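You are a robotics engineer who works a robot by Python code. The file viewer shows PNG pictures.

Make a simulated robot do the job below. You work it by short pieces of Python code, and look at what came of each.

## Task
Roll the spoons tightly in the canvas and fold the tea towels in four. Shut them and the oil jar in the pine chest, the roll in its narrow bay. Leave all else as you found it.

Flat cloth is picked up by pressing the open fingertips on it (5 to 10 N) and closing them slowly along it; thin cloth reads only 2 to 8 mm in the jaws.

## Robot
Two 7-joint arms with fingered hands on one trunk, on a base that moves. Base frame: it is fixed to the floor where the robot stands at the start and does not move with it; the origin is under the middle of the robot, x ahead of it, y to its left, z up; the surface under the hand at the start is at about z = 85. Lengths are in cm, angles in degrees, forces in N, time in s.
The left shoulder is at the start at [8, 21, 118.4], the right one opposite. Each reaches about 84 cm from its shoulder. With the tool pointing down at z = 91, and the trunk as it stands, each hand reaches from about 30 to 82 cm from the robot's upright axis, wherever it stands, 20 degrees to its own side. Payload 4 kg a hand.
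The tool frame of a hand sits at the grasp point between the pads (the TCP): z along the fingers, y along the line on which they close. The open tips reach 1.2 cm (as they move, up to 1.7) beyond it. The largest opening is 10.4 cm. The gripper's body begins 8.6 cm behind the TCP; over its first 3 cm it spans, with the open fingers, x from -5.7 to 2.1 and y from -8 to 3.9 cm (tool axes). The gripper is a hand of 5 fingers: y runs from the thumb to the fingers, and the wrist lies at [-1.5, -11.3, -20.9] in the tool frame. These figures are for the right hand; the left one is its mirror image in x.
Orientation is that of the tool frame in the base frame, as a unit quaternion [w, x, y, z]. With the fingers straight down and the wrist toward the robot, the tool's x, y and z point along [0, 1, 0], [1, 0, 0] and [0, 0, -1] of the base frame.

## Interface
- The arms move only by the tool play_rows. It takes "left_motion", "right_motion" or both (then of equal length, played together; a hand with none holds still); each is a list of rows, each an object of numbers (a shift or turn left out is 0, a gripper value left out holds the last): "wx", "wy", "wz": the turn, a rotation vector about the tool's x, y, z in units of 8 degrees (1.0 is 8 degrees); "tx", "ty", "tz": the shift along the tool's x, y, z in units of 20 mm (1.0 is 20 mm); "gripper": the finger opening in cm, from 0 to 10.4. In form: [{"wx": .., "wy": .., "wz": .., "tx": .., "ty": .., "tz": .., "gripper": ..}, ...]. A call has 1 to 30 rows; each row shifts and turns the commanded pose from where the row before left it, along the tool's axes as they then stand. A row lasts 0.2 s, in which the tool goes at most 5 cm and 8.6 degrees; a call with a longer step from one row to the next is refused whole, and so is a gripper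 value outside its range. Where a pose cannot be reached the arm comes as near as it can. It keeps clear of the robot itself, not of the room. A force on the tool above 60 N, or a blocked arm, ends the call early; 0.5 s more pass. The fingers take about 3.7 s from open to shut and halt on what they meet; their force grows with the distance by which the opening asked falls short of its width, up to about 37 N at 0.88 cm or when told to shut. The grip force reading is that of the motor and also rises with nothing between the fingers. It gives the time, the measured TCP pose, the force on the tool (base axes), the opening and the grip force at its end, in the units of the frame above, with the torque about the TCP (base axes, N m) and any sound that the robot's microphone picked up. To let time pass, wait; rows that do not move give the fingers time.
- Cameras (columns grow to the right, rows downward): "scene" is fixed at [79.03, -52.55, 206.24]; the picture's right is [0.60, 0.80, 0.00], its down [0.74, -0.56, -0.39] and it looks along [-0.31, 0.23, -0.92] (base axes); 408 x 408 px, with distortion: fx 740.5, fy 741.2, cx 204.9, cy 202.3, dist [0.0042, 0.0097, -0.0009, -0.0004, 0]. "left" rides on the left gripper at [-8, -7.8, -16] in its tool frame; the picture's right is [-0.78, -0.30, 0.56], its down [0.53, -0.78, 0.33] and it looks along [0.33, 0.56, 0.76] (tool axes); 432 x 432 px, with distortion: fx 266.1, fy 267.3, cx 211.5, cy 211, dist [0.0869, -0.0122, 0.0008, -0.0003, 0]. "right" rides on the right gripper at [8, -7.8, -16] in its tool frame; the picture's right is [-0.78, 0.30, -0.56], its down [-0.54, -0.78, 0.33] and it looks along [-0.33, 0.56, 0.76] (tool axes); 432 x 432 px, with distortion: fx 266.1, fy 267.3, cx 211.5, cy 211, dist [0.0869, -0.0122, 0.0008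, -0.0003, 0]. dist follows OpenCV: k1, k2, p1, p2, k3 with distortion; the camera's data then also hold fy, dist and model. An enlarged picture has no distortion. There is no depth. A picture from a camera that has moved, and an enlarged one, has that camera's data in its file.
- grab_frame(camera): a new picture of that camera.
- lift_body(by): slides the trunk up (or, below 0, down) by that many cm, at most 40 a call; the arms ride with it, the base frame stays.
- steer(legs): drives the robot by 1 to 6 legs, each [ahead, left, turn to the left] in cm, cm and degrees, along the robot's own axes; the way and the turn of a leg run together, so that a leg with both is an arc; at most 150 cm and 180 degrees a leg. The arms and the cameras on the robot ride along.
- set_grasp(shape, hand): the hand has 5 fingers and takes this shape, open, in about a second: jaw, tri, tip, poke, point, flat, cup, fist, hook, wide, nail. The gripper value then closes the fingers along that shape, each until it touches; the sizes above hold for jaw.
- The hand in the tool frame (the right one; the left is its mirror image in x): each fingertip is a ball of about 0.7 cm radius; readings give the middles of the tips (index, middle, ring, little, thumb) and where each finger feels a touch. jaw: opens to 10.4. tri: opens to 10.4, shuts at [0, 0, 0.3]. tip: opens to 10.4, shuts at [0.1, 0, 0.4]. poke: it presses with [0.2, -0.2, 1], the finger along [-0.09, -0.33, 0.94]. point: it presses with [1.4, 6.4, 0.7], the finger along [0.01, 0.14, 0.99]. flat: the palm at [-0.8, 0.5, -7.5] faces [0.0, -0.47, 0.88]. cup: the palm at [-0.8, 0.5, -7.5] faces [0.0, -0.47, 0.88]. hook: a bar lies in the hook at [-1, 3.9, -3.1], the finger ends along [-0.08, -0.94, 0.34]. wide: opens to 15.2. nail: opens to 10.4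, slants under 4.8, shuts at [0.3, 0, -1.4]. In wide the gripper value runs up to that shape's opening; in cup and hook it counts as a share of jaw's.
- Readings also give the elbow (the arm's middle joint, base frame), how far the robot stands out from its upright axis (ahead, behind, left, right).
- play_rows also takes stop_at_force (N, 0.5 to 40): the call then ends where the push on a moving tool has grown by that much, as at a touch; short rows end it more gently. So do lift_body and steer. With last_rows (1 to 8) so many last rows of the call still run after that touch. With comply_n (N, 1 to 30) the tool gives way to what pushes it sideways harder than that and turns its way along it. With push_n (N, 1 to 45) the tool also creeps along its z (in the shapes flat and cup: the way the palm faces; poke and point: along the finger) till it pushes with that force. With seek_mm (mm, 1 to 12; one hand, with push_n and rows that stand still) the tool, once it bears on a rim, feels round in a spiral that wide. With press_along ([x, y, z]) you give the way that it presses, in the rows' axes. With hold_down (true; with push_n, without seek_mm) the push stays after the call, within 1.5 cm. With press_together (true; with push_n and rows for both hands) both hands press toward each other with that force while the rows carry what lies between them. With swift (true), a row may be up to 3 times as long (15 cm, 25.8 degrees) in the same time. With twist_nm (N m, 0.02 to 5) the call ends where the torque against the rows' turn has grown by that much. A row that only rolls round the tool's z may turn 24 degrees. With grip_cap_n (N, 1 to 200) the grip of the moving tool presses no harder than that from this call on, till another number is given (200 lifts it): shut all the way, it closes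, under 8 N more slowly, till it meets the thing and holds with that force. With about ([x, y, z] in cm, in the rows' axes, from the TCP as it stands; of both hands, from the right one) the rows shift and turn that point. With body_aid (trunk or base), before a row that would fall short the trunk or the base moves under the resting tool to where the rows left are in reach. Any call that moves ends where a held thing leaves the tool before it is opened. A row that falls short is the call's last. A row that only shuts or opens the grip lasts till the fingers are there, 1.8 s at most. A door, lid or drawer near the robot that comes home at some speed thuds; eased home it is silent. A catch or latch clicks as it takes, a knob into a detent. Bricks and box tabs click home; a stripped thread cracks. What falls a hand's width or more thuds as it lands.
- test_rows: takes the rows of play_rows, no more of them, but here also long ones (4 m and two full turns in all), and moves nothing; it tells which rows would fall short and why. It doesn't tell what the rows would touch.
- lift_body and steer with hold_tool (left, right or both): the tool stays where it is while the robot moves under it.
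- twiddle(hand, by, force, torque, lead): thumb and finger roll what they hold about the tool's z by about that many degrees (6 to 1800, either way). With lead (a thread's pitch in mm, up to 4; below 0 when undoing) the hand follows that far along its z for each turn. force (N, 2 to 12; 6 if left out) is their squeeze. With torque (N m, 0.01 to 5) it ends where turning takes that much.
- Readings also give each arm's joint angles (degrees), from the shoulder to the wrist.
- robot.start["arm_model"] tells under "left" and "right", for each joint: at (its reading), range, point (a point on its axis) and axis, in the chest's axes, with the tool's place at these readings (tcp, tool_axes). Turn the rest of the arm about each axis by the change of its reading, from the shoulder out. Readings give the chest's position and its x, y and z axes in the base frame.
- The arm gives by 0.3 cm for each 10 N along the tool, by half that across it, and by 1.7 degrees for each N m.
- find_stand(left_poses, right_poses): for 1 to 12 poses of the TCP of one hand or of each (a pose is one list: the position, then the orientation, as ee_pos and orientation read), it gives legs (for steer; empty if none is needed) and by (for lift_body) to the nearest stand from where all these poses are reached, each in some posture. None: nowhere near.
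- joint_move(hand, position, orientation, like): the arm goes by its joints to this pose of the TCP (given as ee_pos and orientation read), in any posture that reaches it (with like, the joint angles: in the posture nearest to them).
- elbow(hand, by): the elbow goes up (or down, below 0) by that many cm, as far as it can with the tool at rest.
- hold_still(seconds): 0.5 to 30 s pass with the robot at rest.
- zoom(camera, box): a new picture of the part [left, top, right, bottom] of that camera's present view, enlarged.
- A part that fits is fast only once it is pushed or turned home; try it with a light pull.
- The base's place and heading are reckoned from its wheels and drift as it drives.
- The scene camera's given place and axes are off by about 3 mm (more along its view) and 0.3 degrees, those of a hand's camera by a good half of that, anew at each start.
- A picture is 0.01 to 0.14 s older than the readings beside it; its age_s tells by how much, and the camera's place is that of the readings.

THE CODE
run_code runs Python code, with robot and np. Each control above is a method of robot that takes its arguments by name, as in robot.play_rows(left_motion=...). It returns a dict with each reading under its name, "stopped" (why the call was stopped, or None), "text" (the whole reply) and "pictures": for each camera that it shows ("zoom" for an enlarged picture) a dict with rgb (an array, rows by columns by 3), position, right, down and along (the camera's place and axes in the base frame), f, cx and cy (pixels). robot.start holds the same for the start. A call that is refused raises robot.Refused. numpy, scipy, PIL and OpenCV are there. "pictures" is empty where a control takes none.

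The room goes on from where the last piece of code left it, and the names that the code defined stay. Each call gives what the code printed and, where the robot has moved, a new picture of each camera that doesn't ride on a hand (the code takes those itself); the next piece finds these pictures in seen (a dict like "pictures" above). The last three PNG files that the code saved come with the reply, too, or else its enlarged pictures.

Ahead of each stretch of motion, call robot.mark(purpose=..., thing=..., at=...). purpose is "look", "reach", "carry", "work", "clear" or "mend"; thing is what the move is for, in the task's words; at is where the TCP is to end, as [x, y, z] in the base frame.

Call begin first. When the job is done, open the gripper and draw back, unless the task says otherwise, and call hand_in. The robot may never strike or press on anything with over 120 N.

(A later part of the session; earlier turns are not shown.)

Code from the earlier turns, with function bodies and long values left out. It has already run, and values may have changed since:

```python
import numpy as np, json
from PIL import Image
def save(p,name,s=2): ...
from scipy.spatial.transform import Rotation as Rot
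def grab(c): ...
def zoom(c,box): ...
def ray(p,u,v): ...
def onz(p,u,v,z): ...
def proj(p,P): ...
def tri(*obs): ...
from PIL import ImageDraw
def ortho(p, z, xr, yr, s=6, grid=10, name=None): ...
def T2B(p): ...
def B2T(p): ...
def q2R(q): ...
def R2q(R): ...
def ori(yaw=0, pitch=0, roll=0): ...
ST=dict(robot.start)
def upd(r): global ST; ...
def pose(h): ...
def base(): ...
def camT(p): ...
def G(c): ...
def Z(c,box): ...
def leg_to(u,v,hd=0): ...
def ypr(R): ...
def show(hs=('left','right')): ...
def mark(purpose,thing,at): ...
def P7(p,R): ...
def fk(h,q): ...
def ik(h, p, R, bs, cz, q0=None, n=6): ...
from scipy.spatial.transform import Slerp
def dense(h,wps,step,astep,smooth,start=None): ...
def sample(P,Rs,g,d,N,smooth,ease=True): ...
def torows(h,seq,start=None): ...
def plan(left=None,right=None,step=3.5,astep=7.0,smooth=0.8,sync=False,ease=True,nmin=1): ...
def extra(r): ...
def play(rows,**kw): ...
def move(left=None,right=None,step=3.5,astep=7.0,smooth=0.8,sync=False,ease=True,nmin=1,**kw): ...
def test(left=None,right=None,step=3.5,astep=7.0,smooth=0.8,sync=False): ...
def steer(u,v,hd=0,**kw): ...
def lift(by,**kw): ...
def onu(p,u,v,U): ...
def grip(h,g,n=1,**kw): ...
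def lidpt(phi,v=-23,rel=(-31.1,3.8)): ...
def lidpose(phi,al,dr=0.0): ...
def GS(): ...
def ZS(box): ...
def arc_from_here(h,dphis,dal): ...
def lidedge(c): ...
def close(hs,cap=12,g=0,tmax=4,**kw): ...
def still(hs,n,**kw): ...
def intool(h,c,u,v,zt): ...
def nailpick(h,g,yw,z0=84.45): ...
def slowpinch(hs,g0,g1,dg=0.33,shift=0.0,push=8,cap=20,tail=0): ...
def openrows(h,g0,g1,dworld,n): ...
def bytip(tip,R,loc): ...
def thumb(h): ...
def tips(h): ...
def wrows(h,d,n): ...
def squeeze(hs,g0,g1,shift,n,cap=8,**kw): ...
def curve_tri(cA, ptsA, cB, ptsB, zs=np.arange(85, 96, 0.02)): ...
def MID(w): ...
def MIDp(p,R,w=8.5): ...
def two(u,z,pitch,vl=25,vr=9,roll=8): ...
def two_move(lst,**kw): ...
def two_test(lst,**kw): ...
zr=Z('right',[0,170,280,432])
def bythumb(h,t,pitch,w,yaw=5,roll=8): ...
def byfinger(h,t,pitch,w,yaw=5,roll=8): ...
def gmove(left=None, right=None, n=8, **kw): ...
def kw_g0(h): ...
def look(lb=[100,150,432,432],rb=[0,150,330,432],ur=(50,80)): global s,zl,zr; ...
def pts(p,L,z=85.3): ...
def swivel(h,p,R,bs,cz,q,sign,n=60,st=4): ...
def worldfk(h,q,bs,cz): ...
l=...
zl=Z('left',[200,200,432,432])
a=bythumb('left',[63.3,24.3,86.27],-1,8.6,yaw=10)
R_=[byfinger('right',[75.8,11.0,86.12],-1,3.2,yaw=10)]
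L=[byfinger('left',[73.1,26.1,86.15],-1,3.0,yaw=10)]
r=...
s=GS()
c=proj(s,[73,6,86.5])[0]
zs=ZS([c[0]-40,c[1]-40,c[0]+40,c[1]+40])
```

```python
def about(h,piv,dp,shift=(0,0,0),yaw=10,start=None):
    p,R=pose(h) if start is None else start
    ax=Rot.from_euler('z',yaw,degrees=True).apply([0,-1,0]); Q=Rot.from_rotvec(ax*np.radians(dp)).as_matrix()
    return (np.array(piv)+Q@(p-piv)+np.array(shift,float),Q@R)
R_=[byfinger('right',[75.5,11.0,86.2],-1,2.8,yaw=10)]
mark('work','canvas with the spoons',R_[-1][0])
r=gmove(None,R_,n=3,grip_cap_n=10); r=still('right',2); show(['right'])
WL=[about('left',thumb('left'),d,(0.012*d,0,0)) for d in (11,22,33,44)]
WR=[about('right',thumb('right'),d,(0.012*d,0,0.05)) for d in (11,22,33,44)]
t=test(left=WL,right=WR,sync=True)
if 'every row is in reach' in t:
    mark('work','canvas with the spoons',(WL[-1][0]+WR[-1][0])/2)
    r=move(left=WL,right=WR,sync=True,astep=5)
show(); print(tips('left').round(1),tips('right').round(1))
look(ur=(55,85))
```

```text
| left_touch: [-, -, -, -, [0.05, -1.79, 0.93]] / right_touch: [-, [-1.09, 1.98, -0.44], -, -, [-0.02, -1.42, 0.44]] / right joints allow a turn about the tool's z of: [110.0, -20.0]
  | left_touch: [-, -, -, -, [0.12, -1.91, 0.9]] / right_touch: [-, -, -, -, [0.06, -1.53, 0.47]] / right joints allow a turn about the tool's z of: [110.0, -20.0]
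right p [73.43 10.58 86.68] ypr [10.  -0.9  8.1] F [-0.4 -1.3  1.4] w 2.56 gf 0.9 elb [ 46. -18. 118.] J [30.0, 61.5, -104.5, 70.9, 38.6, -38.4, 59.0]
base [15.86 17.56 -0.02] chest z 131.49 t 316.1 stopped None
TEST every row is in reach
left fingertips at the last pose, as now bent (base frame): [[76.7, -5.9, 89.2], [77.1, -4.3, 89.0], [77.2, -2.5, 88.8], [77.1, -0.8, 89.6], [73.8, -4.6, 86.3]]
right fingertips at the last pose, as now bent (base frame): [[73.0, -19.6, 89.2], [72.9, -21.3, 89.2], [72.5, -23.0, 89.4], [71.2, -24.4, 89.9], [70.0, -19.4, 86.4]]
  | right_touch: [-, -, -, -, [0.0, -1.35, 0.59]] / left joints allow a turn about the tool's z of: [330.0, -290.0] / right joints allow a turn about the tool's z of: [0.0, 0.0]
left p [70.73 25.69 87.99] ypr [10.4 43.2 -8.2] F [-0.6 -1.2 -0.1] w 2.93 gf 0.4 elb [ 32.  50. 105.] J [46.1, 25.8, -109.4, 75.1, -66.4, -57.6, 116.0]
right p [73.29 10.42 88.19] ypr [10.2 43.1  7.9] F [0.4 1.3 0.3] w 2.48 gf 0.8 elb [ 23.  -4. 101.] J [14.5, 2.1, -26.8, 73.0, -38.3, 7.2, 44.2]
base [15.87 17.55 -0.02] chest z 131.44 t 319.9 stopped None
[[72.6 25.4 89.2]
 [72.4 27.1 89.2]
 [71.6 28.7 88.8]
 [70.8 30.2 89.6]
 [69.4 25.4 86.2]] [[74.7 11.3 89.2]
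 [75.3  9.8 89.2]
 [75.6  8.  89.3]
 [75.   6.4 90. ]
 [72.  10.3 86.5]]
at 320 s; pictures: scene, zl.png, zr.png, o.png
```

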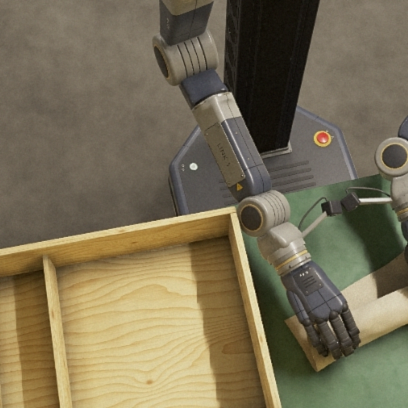

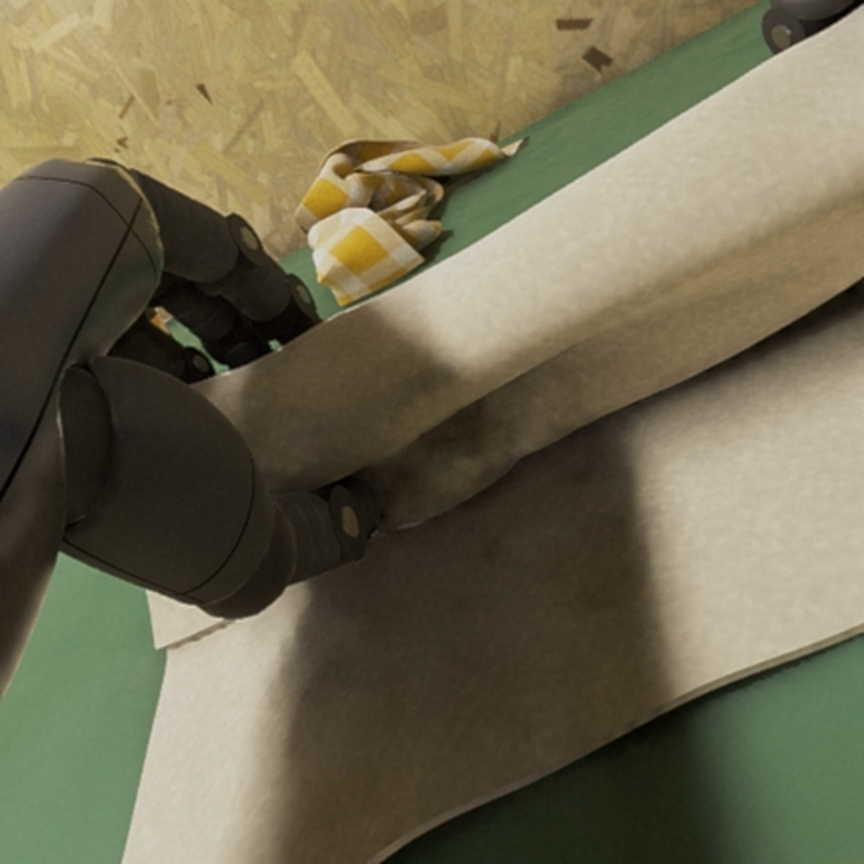

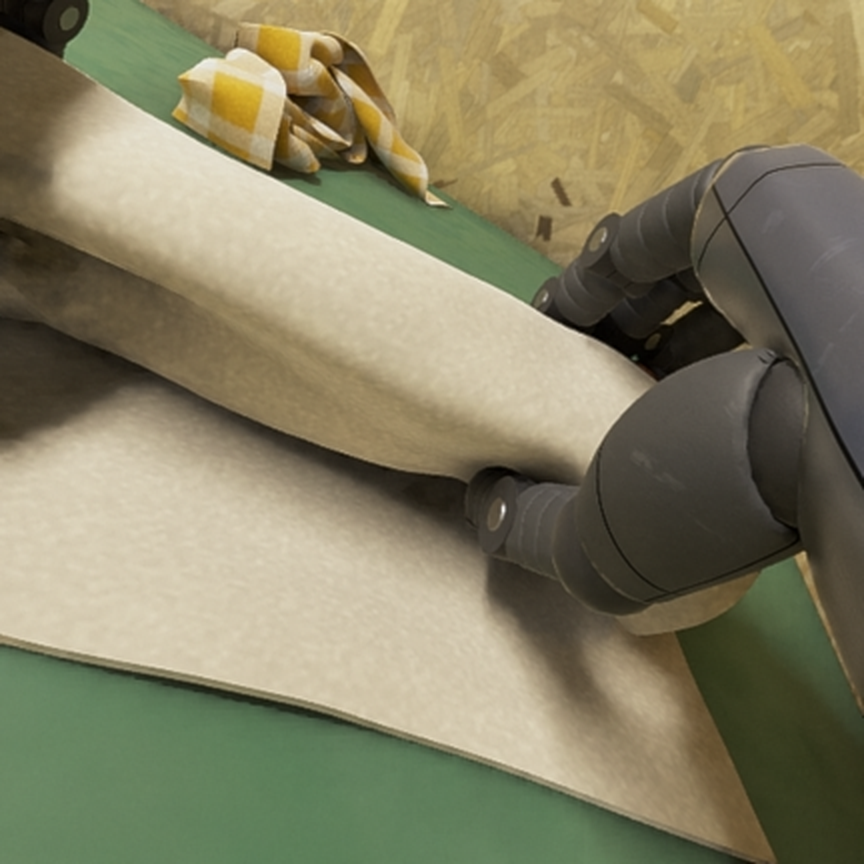

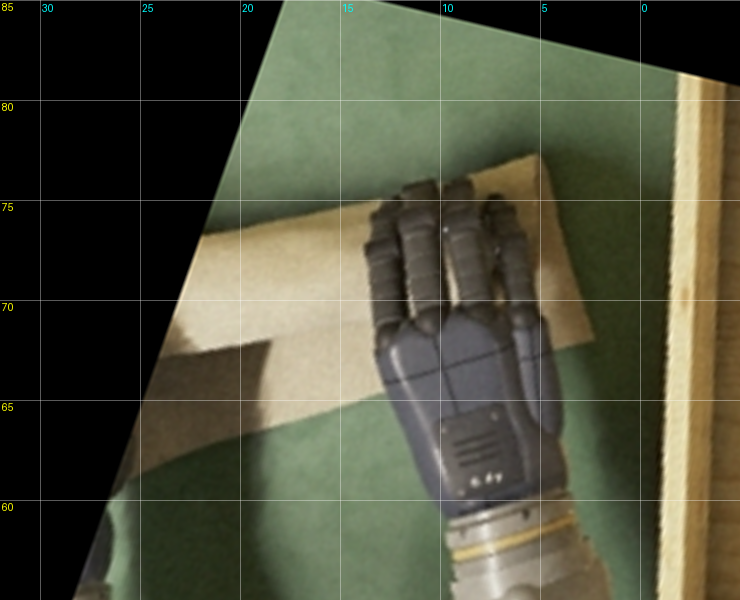

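```python
def xsec(curves,vs,yaw=12,c0=(71,18),name='x.png',extra_pts=None):
    # curves: list of (picture, [pixel pts on 864 scale], colour); draws the tangent planes cut by the cross plane at v
    Rz=Rot.from_euler('z',yaw,degrees=True).as_matrix(); ax=Rz[:,1]; un=Rz[:,0]
    S=40; ims=[]
    for v in vs:
        im=Image.new('RGB',(14*S,9*S),'white'); d=ImageDraw.Draw(im)
        o0=np.array([c0[0],c0[1],85.])+ax*(v-c0[1])
        for k in range(-7,8): d.line([((k+7)*S,0),((k+7)*S,9*S)],fill=(225,225,225)); d.text(((k+7)*S+2,2),str(k),fill='black')
        for k in range(0,9): d.line([(0,(8-k)*S),(14*S,(8-k)*S)],fill=(225,225,225) if k else (0,120,0))
        for p,P,col in curves:
            sc=p['rgb'].shape[0]/864 if p.get('nosc') is None else 1
            for a,b in zip(P[:-1],P[1:]):
                o,d1=ray(p,a[0]*sc,a[1]*sc); _,d2=ray(p,b[0]*sc,b[1]*sc)
                # where do the rays pass the roll?
                def vv(dd):
                    t=((o0-o)@un*(dd@un)+(87.5-o[2])*dd[2])/((dd@un)**2+dd[2]**2); return (o+t*dd-o0)@ax
                if vv(d1)*vv(d2)>0: continue
                n=np.cross(d1,d2); A,B,C=n@un,n[2],n@(o-o0)
                if abs(B)>abs(A): q=[(x,(C-A*x)/B) for x in (-7,7)]
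                else: q=[((C-B*z)/A,z) for z in (-1,8)]
                d.line([((x+7)*S,(8-z)*S) for x,z in q],fill=col,width=2)
        d.text((5,20),'v=%g'%v,fill='red'); ims.append(im)
    W=Image.new('RGB',(14*S,9*S*len(ims)),'white')
    for i,im in enumerate(ims): W.paste(im,(0,9*S*i))
    W.save(name)
sp=dict(s); sp['nosc']=1
def o2s(u,v): return tuple(proj(s,[u,v,86])[0])
C=[(zl,[(330,320),(440,262),(560,190),(700,108),(820,40)],'red'),(zl,[(400,528),(520,460),(610,412),(740,352),(860,282)],'orange'),
   (zr,[(0,32),(100,82),(200,140),(330,203),(450,260),(530,300)],'blue'),(zr,[(40,325),(150,368),(270,428),(380,465),(460,478)],'cyan'),
   (sp,[o2s(73.3,22),o2s(73.9,18),o2s(74.7,14),o2s(75.6,10)],'black'),(sp,[o2s(67.2,23.5),o2s(68.0,18.5),o2s(68.9,14)],'gray')]
xsec(C,[21,16],c0=(71,18))
```

```text
at 320 s; pictures: x.png
```

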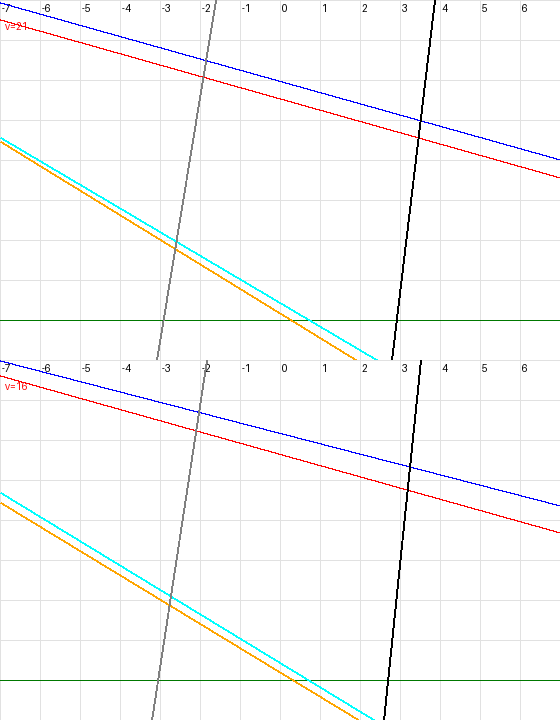

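```python
tr=thumb('right')
W=[bythumb('right',[70.3,10.0,86.6],40,5.0,yaw=10),bythumb('right',[68.3,10.6,88.0],30,7.2,yaw=11,roll=7),bythumb('right',[67.2,14.5,89.6],14,7.6,yaw=12,roll=5),bythumb('right',[67.0,16.6,88.6],3,7.6,yaw=12,roll=5)]
t=test(right=W)
print(W[-1][0])
bs=base(); cz=ST['chest position'][2]; q=np.array(ST['right_joint angles'],float)
for w in W:
    e,q,el=ik('right',w[0],w[1],bs,cz,q,n=1); print(e,q,el)
```

```text
TEST every row is in reach
right fingertips at the last pose, as now bent (base frame): [[74.4, -12.4, 88.8], [74.3, -14.1, 88.7], [74.0, -15.8, 88.9], [73.4, -17.2, 90.0], [70.4, -12.1, 88.7]]
[71.41 17.51 89.14]
0.01 [  11.    2.  -23.   76. -101.    5.  107.] [ 23.  -4. 101.]
0.01 [ -72.    8.   66.   85. -161.   23.  158.] [ 23.   0. 102.]
3.53 [ -15.   13.    3.   82. -161.   44.  169.] [ 28.  -2. 102.]
4.75 [ -17.   21.    5.   73. -161.   53.  169.] [ 32.  -1. 103.]
at 320 s; pictures: scene
```

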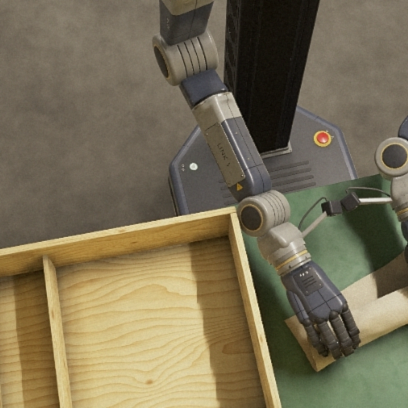

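```python
p,R=pose('right')
for sg in (1,-1):
    for o in swivel('right',p,R,bs,cz,ST['right_joint angles'],sg,n=60,st=4)[::5]: print(sg,o)
print(ST['right_joint angles'],B2T(ST['right_elbow']))
```

```text
1 (array([ 13.,   3., -26.,  72., -34.,   7.,  41.]), array([ 23.,  -4., 101.]))
1 (array([ 25.,   4., -39.,  72., -27.,   7.,  35.]), array([ 23.,  -5., 101.]))
1 (array([ 35.,   4., -51.,  72., -18.,   6.,  27.]), array([ 24.,  -5., 101.]))
1 (array([ 43.,   5., -60.,  72.,  -6.,   6.,  16.]), array([ 24.,  -6., 102.]))
1 (array([ 48.,   6., -67.,  72.,   8.,   6.,   4.]), array([ 24.,  -6., 102.]))
1 (array([ 52.,   8., -73.,  72.,  22.,   6.,  -8.]), array([ 24.,  -7., 102.]))
1 (array([ 55.,   9., -78.,  72.,  36.,   7., -20.]), array([ 25.,  -8., 102.]))
1 (array([ 57.,  12., -83.,  72.,  51.,   9., -32.]), array([ 25.,  -9., 102.]))
1 (array([ 58.,  15., -89.,  72.,  66.,  12., -42.]), array([ 26., -11., 103.]))
1 (array([ 57.,  21., -97.,  72.,  81.,  18., -49.]), array([ 28., -14., 104.]))
1 (array([  54.,   30., -105.,   72.,   94.,   26.,  -50.]), array([ 31., -17., 106.]))
1 (array([  48.,   39., -114.,   72.,  105.,   36.,  -47.]), array([ 35., -19., 109.]))
-1 (array([ 13.,   3., -26.,  72., -34.,   7.,  41.]), array([ 23.,  -4., 101.]))
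-1 (array([  1.,   3., -12.,  72., -40.,   8.,  45.]), array([ 23.,  -4., 101.]))
-1 (array([-13.,   3.,   2.,  72., -44.,   8.,  49.]), array([ 23.,  -3., 101.]))
-1 (array([-26.,   3.,  16.,  72., -49.,   8.,  52.]), array([ 23.,  -3., 101.]))
-1 (array([-39.,   3.,  30.,  72., -53.,   9.,  56.]), array([ 23.,  -3., 101.]))
-1 (array([-52.,   4.,  44.,  72., -58.,  10.,  59.]), array([ 23.,  -2., 101.]))
-1 (array([-64.,   5.,  58.,  72., -64.,  11.,  63.]), array([ 23.,  -1., 102.]))
-1 (array([-74.,   7.,  72.,  72., -72.,  14.,  68.]), array([ 23.,   0., 102.]))
-1 (array([-80.,  13.,  85.,  72., -83.,  19.,  72.]), array([ 23.,   3., 102.]))
-1 (array([-80.,  21.,  96.,  72., -95.,  27.,  72.]), array([ 24.,   8., 103.]))
-1 (array([ -75.,   30.,  105.,   72., -105.,   36.,   69.]), array([ 26.,  12., 106.]))
-1 (array([ -70.,   39.,  114.,   72., -115.,   45.,   64.]), array([ 29.,  16., 109.]))
[14.5, 2.1, -26.8, 73.0, -38.3, 7.2, 44.2] [ 23.04  -3.98 101.4 ]
at 320 s; pictures: none, as the robot has not moved
```

```python
def gplan(left=None,right=None,n=8,sm=0.25):
    rows={}
    for h,W in (('left',left),('right',right)):
        if W is None: continue
        p0,R0=pose(h)
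        P=np.array([p0]+[w[0] for w in W]); Rs=Rot.from_matrix(np.array([R0]+[w[1] for w in W])); gs=[kw_g0(h)]+[w[2] for w in W]
        s=np.arange(len(P)); sl=Slerp(s,Rs); t=np.linspace(0,s[-1],n+1)[1:]
        seq=[(np.array([np.interp(x,s,P[:,k]) for k in range(3)]),sl(x).as_matrix(),round(float(np.interp(x,s,gs)),2)) for x in t]
        rows[h+'_motion']=torows(h,seq)
    return rows
def trows(rows):
    N=len(next(iter(rows.values())))
    t=robot.test_rows(**{k:v[:30] for k,v in rows.items()})['text']; ok='every row is in reach' in t
    if not ok: print('TEST',t)
    return ok
rows=gplan(None,W,n=16)
if trows(rows):
    mark('reach','canvas with the spoons',W[-1][0]); r=play(rows)
show(); print(tips('left').round(1),tips('right').round(1))
look(lb=[0,0,432,432],rb=[0,0,432,432],ur=(55,85))
```

```text
TEST right hand would fall short: row 10, 11, 12, 13, 14, 15, 16 (row 10: joint 5 at its end (1 is at the shoulder); short by 0.4 cm and 2.0 degrees; another posture of the arm reaches the last pose; with body_aid the robot looks for a place from which the rows are in reach)
right fingertips at the last pose, as now bent (base frame): [[74.4, -12.4, 88.8], [74.3, -14.1, 88.7], [74.0, -15.8, 89.0], [73.4, -17.2, 90.0], [70.4, -12.1, 88.7]]
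left p [70.73 25.69 87.99] ypr [10.4 43.2 -8.2] F [-0.6 -1.2 -0.1] w 2.93 gf 0.4 elb [ 32.  50. 105.] J [46.1, 25.8, -109.4, 75.1, -66.4, -57.6, 116.0]
right p [73.29 10.42 88.19] ypr [10.2 43.1  7.9] F [0.4 1.3 0.3] w 2.48 gf 0.8 elb [ 23.  -4. 101.] J [14.5, 2.1, -26.8, 73.0, -38.3, 7.2, 44.2]
base [15.87 17.55 -0.02] chest z 131.44 t 319.9 stopped None
[[72.6 25.4 89.2]
 [72.4 27.1 89.2]
 [71.6 28.7 88.8]
 [70.8 30.2 89.6]
 [69.4 25.4 86.2]] [[74.7 11.3 89.2]
 [75.3  9.8 89.2]
 [75.6  8.  89.3]
 [75.   6.4 90. ]
 [72.  10.3 86.5]]
at 320 s; pictures: scene, zl.png, zr.png, o.png
```

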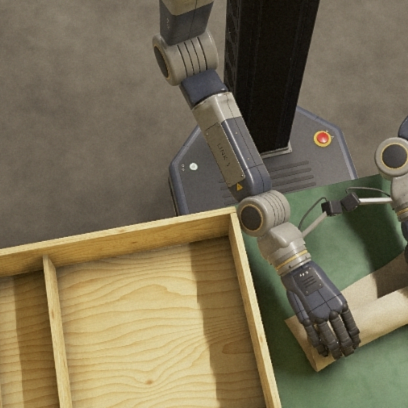

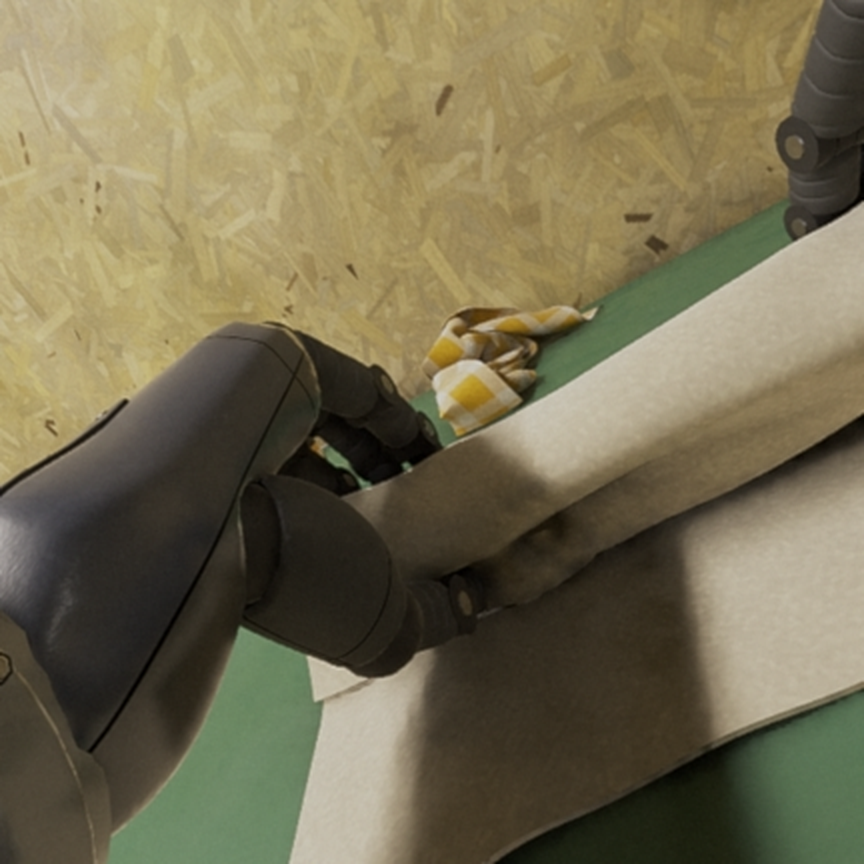

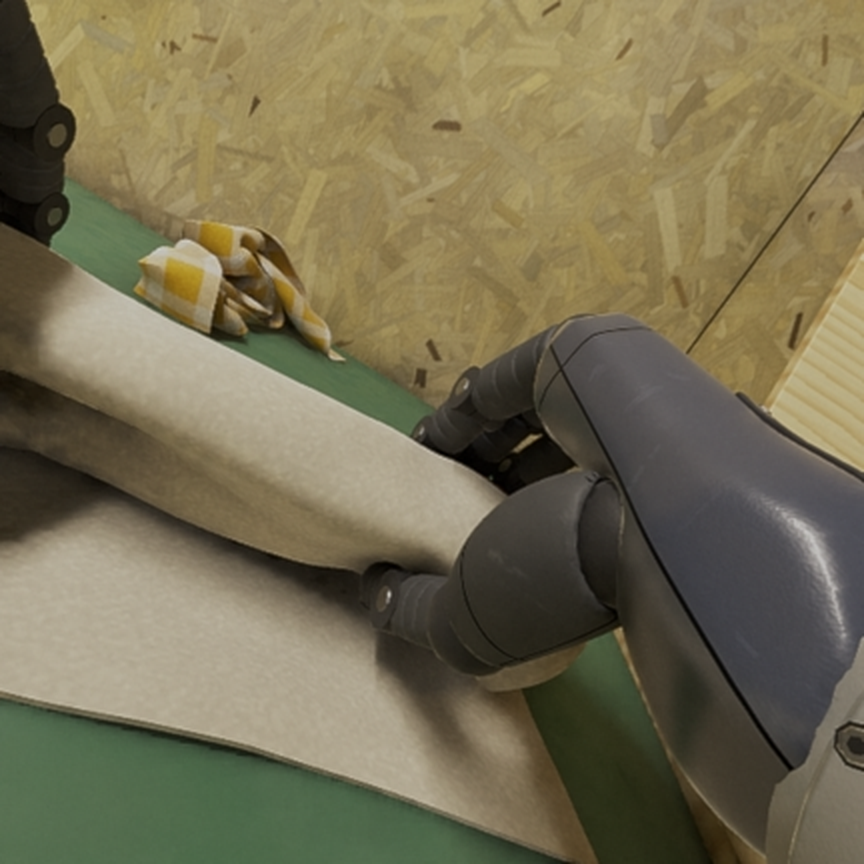

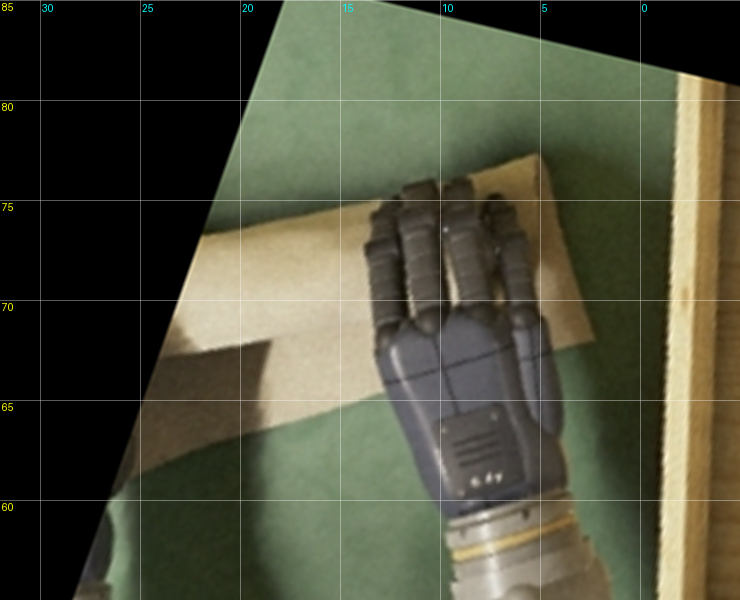

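```python
def dls_path(h,seq,q,bs,cz,lam=0.5,sub=2):
    Rb=Rot.from_euler('z',bs[2],degrees=True).as_matrix(); o=np.array([bs[0],bs[1],cz]); q=np.array(q,float); out=[]
    for p,R in seq:
        pl=Rb.T@(p-o); Rl=Rb.T@R
        def f(q):
            a,b,_=fk(h,q); return np.r_[a-pl,20*Rot.from_matrix(b@Rl.T).as_rotvec()]
        for it in range(6):
            f0=f(q); J=np.array([(f(q+np.eye(7)[i]*0.01)-f0)/0.01 for i in range(7)]).T
            q=q-J.T@np.linalg.solve(J@J.T+np.eye(6)*0.0005,f0)
        out.append(q.copy())
    return np.array(out)
def seqof(h,W,n):
    p0,R0=pose(h); P=np.array([p0]+[w[0] for w in W]); s=np.arange(len(P)); sl=Slerp(s,Rot.from_matrix(np.array([R0]+[w[1] for w in W])))
    return [(np.array([np.interp(x,s,P[:,k]) for k in range(3)]),sl(x).as_matrix()) for x in np.linspace(0,s[-1],n+1)[1:]]
def cand(dy,dr):
    return [bythumb('right',[70.3,10.0,86.6],38,5.0,yaw=10+dy*0.6,roll=8+dr*0.6),bythumb('right',[68.3,10.6,88.0],27,7.2,yaw=11+dy,roll=7+dr),bythumb('right',[67.2,14.5,89.6],14,7.6,yaw=12+dy*0.5,roll=5+dr*0.5),bythumb('right',[67.0,16.6,88.6],3,7.6,yaw=12,roll=5)]
for dy in (-10,-5,0,5,10):
    for dr in (-8,0,8):
        Wc=cand(dy,dr); Q=dls_path('right',seqof('right',Wc,16),ST['right_joint angles'],bs,cz)
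        t=robot.test_rows(**gplan(None,Wc,n=16))['text']
        print(dy,dr,'every row' in t,Q[3].round(0),Q[7].round(0),Q[-1].round(0))
```

```text
-10 -8 True [-33.   2.  15.  78. -65. -12.  70.] [-34.   7.  12.  84. -39. -34.  41.] [-30.  23.  10.  75.  -5. -58.   9.]
-10 0 True [ -5.   2. -11.  78. -46.  -6.  54.] [ -4.   5. -16.  85. -23. -28.  34.] [ -9.  24. -20.  75.   1. -58.  19.]
-10 8 True [ 55.   5. -73.  77. -44.  -4.  61.] [ 56.  22. -91.  85. -20. -26.  62.] [ 21.  46. -82.  75.  19. -53.  52.]
-5 -8 True [-12.   2.  -5.  78. -53.  -9.  58.] [-12.   6. -10.  85. -29. -31.  33.] [-14.  23. -12.  75.  -1. -58.  17.]
-5 0 True [ 39.   3. -56.  77. -29.  -5.  38.] [ 41.  10. -65.  85. -14. -27.  33.] [ 16.  35. -63.  75.  11. -56.  38.]
-5 8 False [  32.    3.  -44.   76. -112.    6.  124.] [  20.    6.  -33.   84. -163.   24.  179.] [   2.   26.  -36.   75. -176.   58.  205.]
0 -8 True [ 20.   2. -36.  78. -32.  -6.  37.] [ 19.   7. -42.  85. -19. -29.  26.] [  7.  28. -44.  75.   6. -57.  29.]
0 0 True [  36.    3.  -50.   77. -118.    5.  126.] [  17.    6.  -33.   85. -174.   26.  184.] [   1.   26.  -35.   75. -176.   58.  205.]
0 8 False [  31.    4.  -41.   76. -105.   11.  115.] [  24.    7.  -36.   83. -149.   26.  165.] [   2.   26.  -37.   75. -176.   58.  206.]
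5 -8 True [ 59.  10. -84.  78. -48.  -8.  62.] [ 49.  30. -95.  85. -21. -33.  58.] [ 21.  46. -82.  75.  19. -53.  52.]
5 0 False [  30.    4.  -42.   77. -116.    9.  123.] [  20.    7.  -34.   84. -159.   27.  169.] [   1.   26.  -34.   75. -176.   58.  205.]
5 8 False [  30.    5.  -40.   75. -100.   15.  110.] [  27.    9.  -38.   81. -137.   29.  153.] [   3.   27.  -37.   75. -176.   58.  206.]
10 -8 False [  28.    3.  -41.   77. -127.    8.  131.] [  16.    7.  -33.   85. -169.   27.  171.] [  -1.   25.  -32.   75. -177.   58.  204.]
10 0 False [  30.    4.  -41.   76. -107.   13.  114.] [  24.    9.  -37.   83. -147.   29.  156.] [   1.   26.  -35.   75. -176.   58.  205.]
10 8 False [ 31.   6. -39.  74. -97.  19. 107.] [  29.   11.  -39.   79. -128.   33.  144.] [   3.   27.  -38.   75. -175.   58.  206.]
at 320 s; pictures: scene
```

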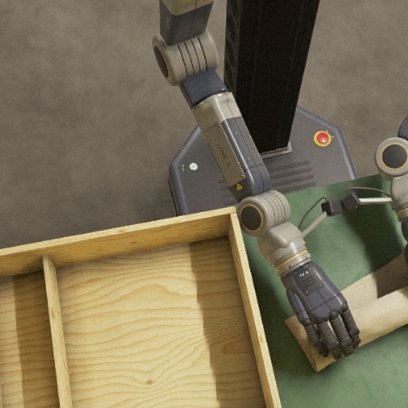

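```python
W=cand(-4,-3); rows=gplan(None,W,n=16)
print(dls_path('right',seqof('right',W,16),ST['right_joint angles'],bs,cz)[[3,7,15]].round(0))
if trows(rows):
    mark('reach','canvas with the spoons',W[-1][0]); r=play(rows)
show(); print(tips('left').round(1),tips('right').round(1))
look(lb=[0,0,432,432],rb=[0,0,432,432],ur=(55,85))
```

```text
[[ 22.   2. -38.  78. -31.  -5.  38.]
 [ 23.   7. -44.  85. -16. -28.  28.]
 [  8.  29. -47.  75.   7. -57.  30.]]
  | right joints allow a turn about the tool's z of: [110.0, -110.0]
left p [70.72 25.72 87.99] ypr [10.4 43.1 -8.3] F [-1.1 -0.3  0.2] w 2.91 gf 0.6 elb [ 32.  50. 105.] J [46.2, 25.8, -109.6, 75.1, -66.4, -57.6, 116.0]
right p [71.38 17.52 89.18] ypr [11.9  3.   5. ] F [-1.4  1.   0.6] w 7.72 gf 0.1 elb [ 40. -11. 107.] J [19.0, 36.7, -69.0, 76.7, 12.5, -56.5, 42.0]
base [15.87 17.55 -0.02] chest z 131.46 t 323.8 stopped None
[[72.6 25.4 89.2]
 [72.4 27.1 89.2]
 [71.6 28.7 88.8]
 [70.8 30.2 89.6]
 [69.3 25.4 86.2]] [[75.7 19.  89. ]
 [76.1 17.4 88.9]
 [76.4 15.7 89.1]
 [76.4 14.2 90.3]
 [67.1 16.6 88.6]]
at 324 s; pictures: scene, zl.png, zr.png, o.png
```

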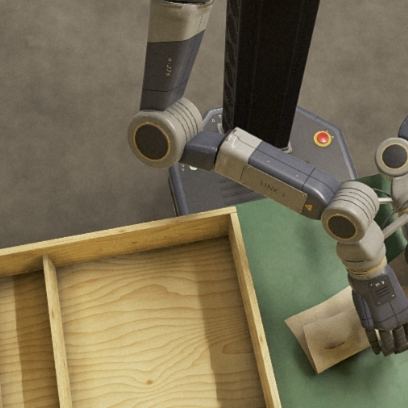

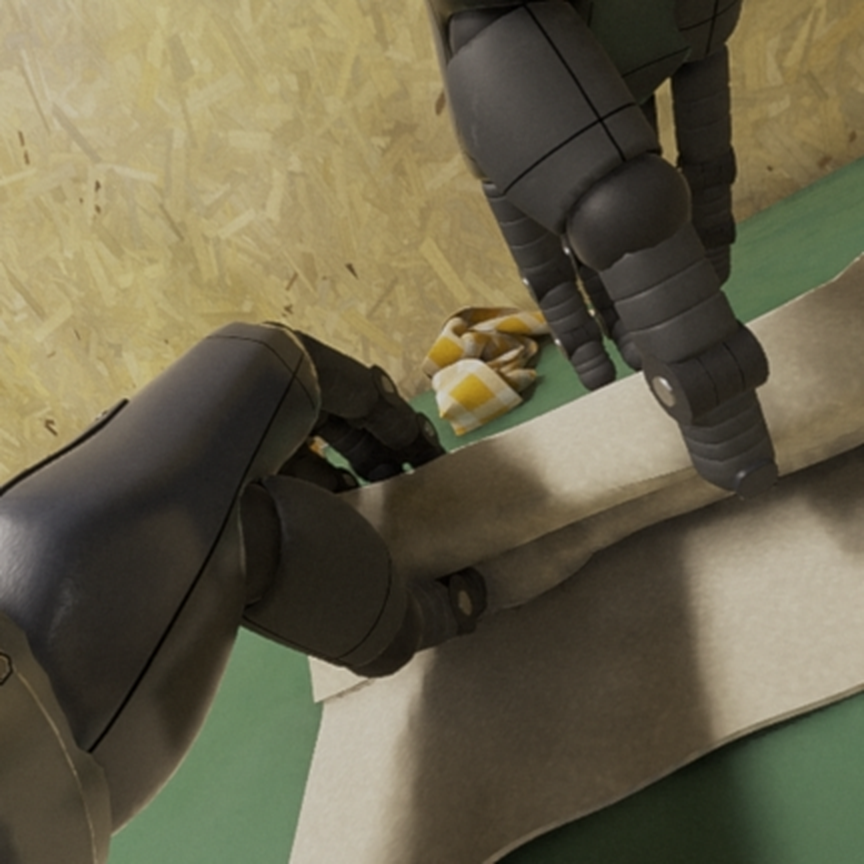

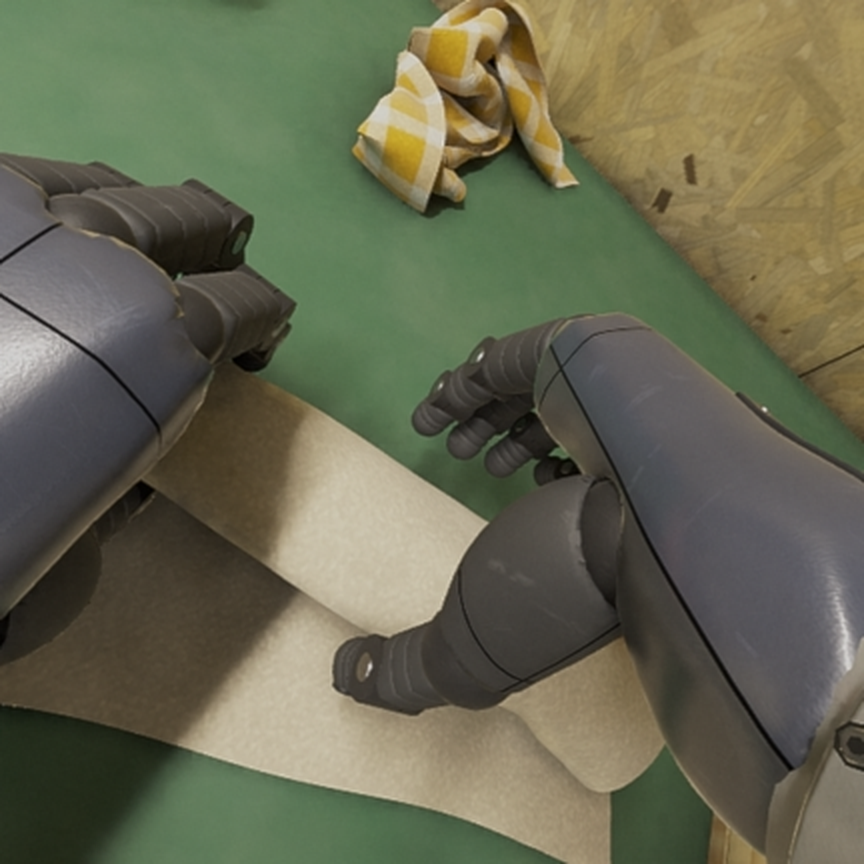

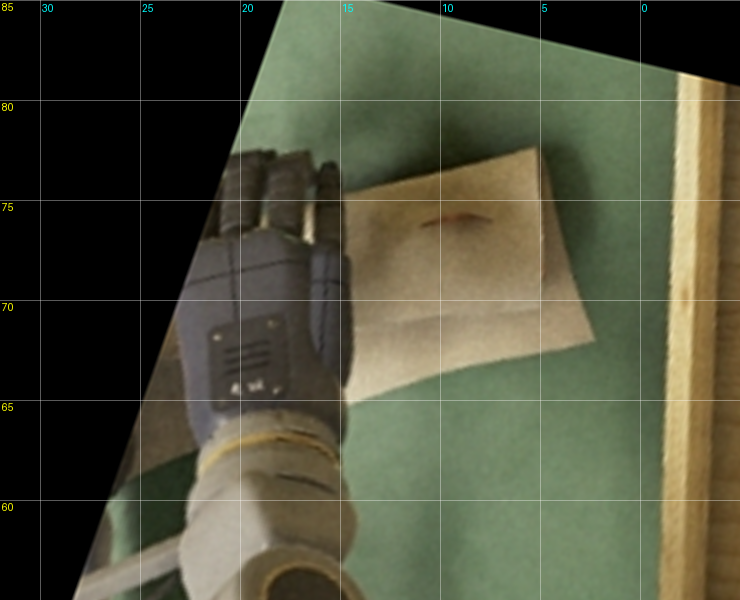

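```python
c=proj(s,[72.5,9,87])[0]; zs=ZS([c[0]-42,c[1]-42,c[0]+42,c[1]+42]); save(zs,'o.png',1 if zs['rgb'].shape[0]>600 else 2)
```

```text
at 324 s; pictures: o.png
```

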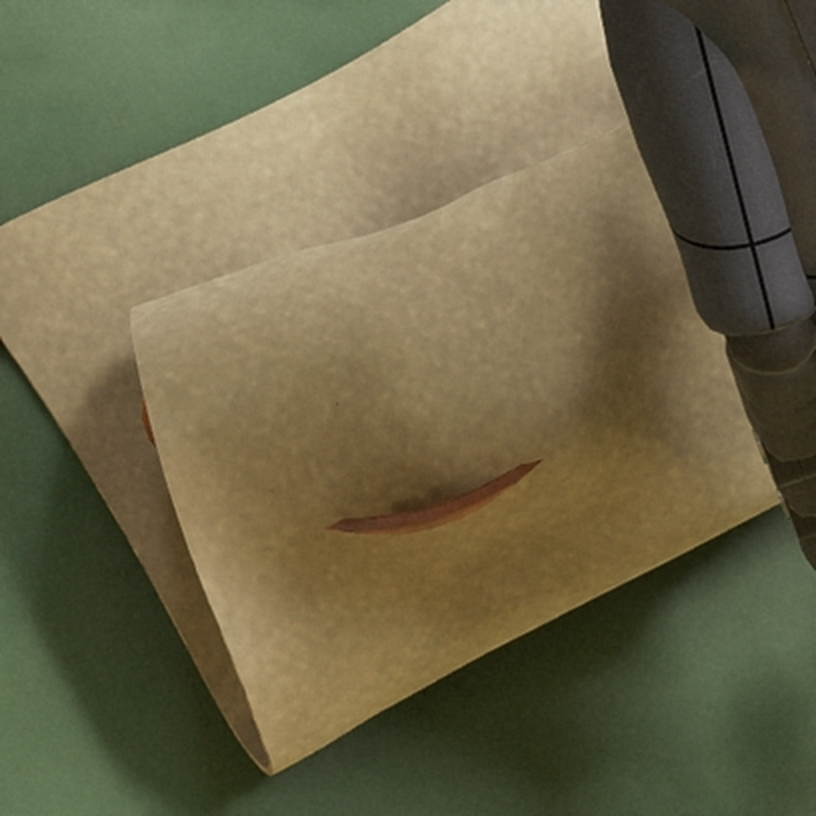

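```python
a=bythumb('right',[67.4,16.6,86.4],0,7.6,yaw=12,roll=6)
mark('reach','canvas with the spoons',a[0])
r=move(right=[a[:2]],step=1.0)
W=[(a[0]+[0.1,0,0.0],a[1],3.0)]
mark('work','canvas with the spoons',W[0][0])
r=play(gplan(None,W,n=10),grip_cap_n=10)
if not r['stopped']: r=still('right',2)
show(); print(tips('left').round(1),tips('right').round(1))
look(lb=[100,100,432,432],rb=[0,100,332,432],ur=(55,85))
```

```text
| right joints allow a turn about the tool's z of: [100.0, -100.0]
  | right joints allow a turn about the tool's z of: [100.0, -90.0]
  | right joints allow a turn about the tool's z of: [100.0, -90.0]
left p [70.72 25.72 87.98] ypr [10.4 43.1 -8.3] F [-0.9  0.   0.6] w 2.92 gf 0.9 elb [ 32.  50. 105.] J [46.2, 25.9, -109.6, 75.1, -66.4, -57.5, 116.1]
right p [71.89 17.58 86.68] ypr [12.   0.2  6.1] F [-0.3 -1.1  0.2] w 2.45 gf 0.2 elb [ 41. -10. 108.] J [17.1, 38.3, -69.2, 70.2, 16.9, -53.0, 41.3]
base [15.87 17.55 -0.02] chest z 131.51 t 329.9 stopped None
[[72.6 25.5 89.3]
 [72.5 27.1 89.1]
 [71.6 28.7 88.7]
 [70.8 30.2 89.6]
 [69.3 25.4 86.2]] [[73.7 18.6 86.3]
 [73.9 17.  86.1]
 [74.  15.3 86.3]
 [74.5 13.7 87.4]
 [69.9 17.2 86.4]]
at 330 s; pictures: scene, zl.png, zr.png, o.png
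```

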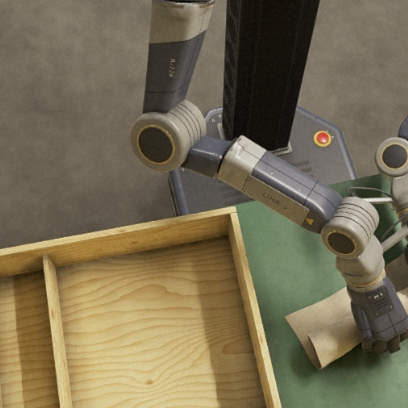

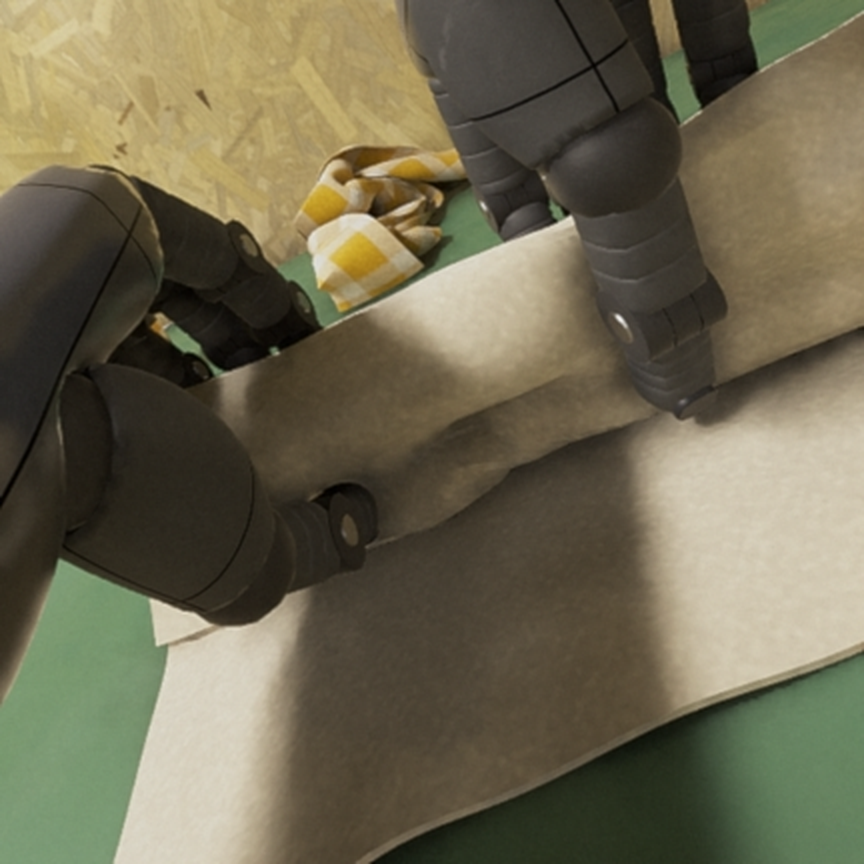

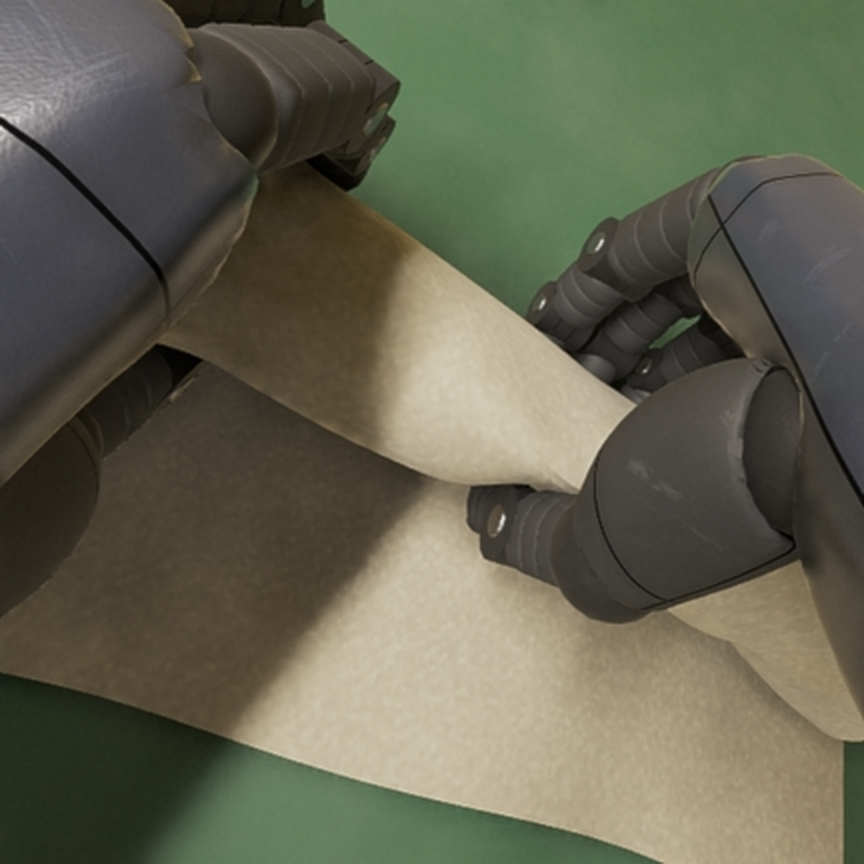

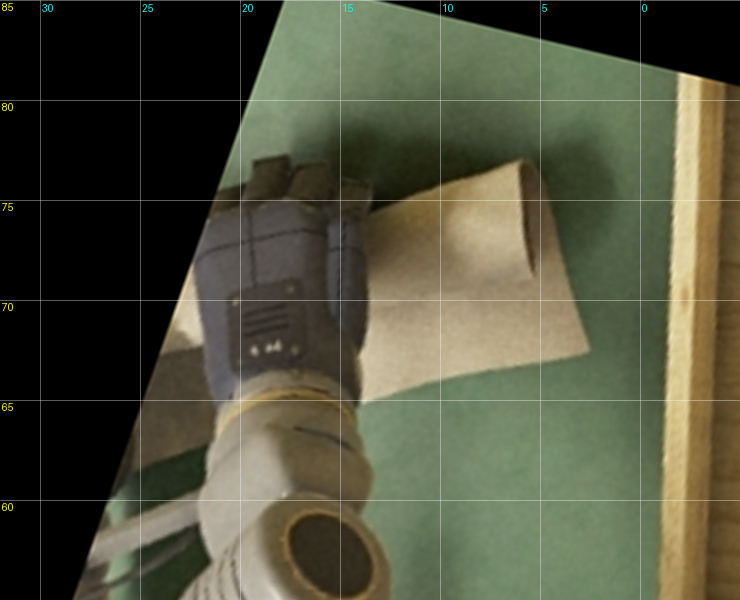

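```python
W=[bythumb('left',[67.8,25.1,86.5],41,5.2,yaw=10),bythumb('left',[64.0,24.5,87.6],36,6.5,yaw=10,roll=6),bythumb('left',[57.0,23.0,88.5],28,7.5,yaw=10,roll=3)]
print(dls_path('left',seqof('left',W,12),ST['left_joint angles'],bs,cz)[[3,7,11]].round(0))
rows=gplan(W,None,n=12)
if trows(rows):
    mark('reach','canvas with the spoons',W[-1][0]); r=play(rows)
    r=upd(robot.set_grasp(shape='flat',hand='left')); extra(r)
show(); print(ST['left_fingertips']); print(tips('left').round(1),tips('right').round(1))
look(lb=[0,0,432,432],rb=[0,100,332,432],ur=(55,85))
```

```text
[[  48.   26. -110.   79.  -62.  -56.  111.]
 [  53.   25. -114.   88.  -54.  -61.  100.]
 [  58.   23. -123.   98.  -46.  -73.   90.]]
  | left joints allow a turn about the tool's z of: [210.0, -90.0]
left p [60.77 23.68 90.85] ypr [ 9.9 28.  -3. ] F [-0.7  0.   1. ] w 9.6 gf 0.0 elb [ 29.  51. 104.] J [58.7, 23.6, -124.7, 99.1, -46.2, -73.6, 90.4]
right p [71.96 17.6  86.69] ypr [12.   0.1  6.1] F [ 0.4 -0.5 -0.5] w 2.38 gf 1.1 elb [ 41. -10. 108.] J [16.9, 38.5, -69.0, 69.9, 17.1, -53.0, 41.3]
base [15.87 17.55 -0.02] chest z 131.51 t 333.7 stopped None
[[-1.1, 9.25, -2.08], [0.98, 10.41, -1.69], [3.16, 9.22, -1.83], [5.3, 7.18, -3.08], [-4.72, 5.28, -4.54]]
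[[68.  23.9 97.1]
 [68.9 26.2 97.2]
 [67.5 28.1 96.6]
 [64.8 29.9 96.7]
 [63.9 19.7 97.6]] [[73.8 18.6 86.3]
 [73.9 17.  86.1]
 [74.  15.3 86.4]
 [74.4 13.6 87.4]
 [70.  17.2 86.4]]
at 334 s; pictures: scene, zl.png, zr.png, o.png
```

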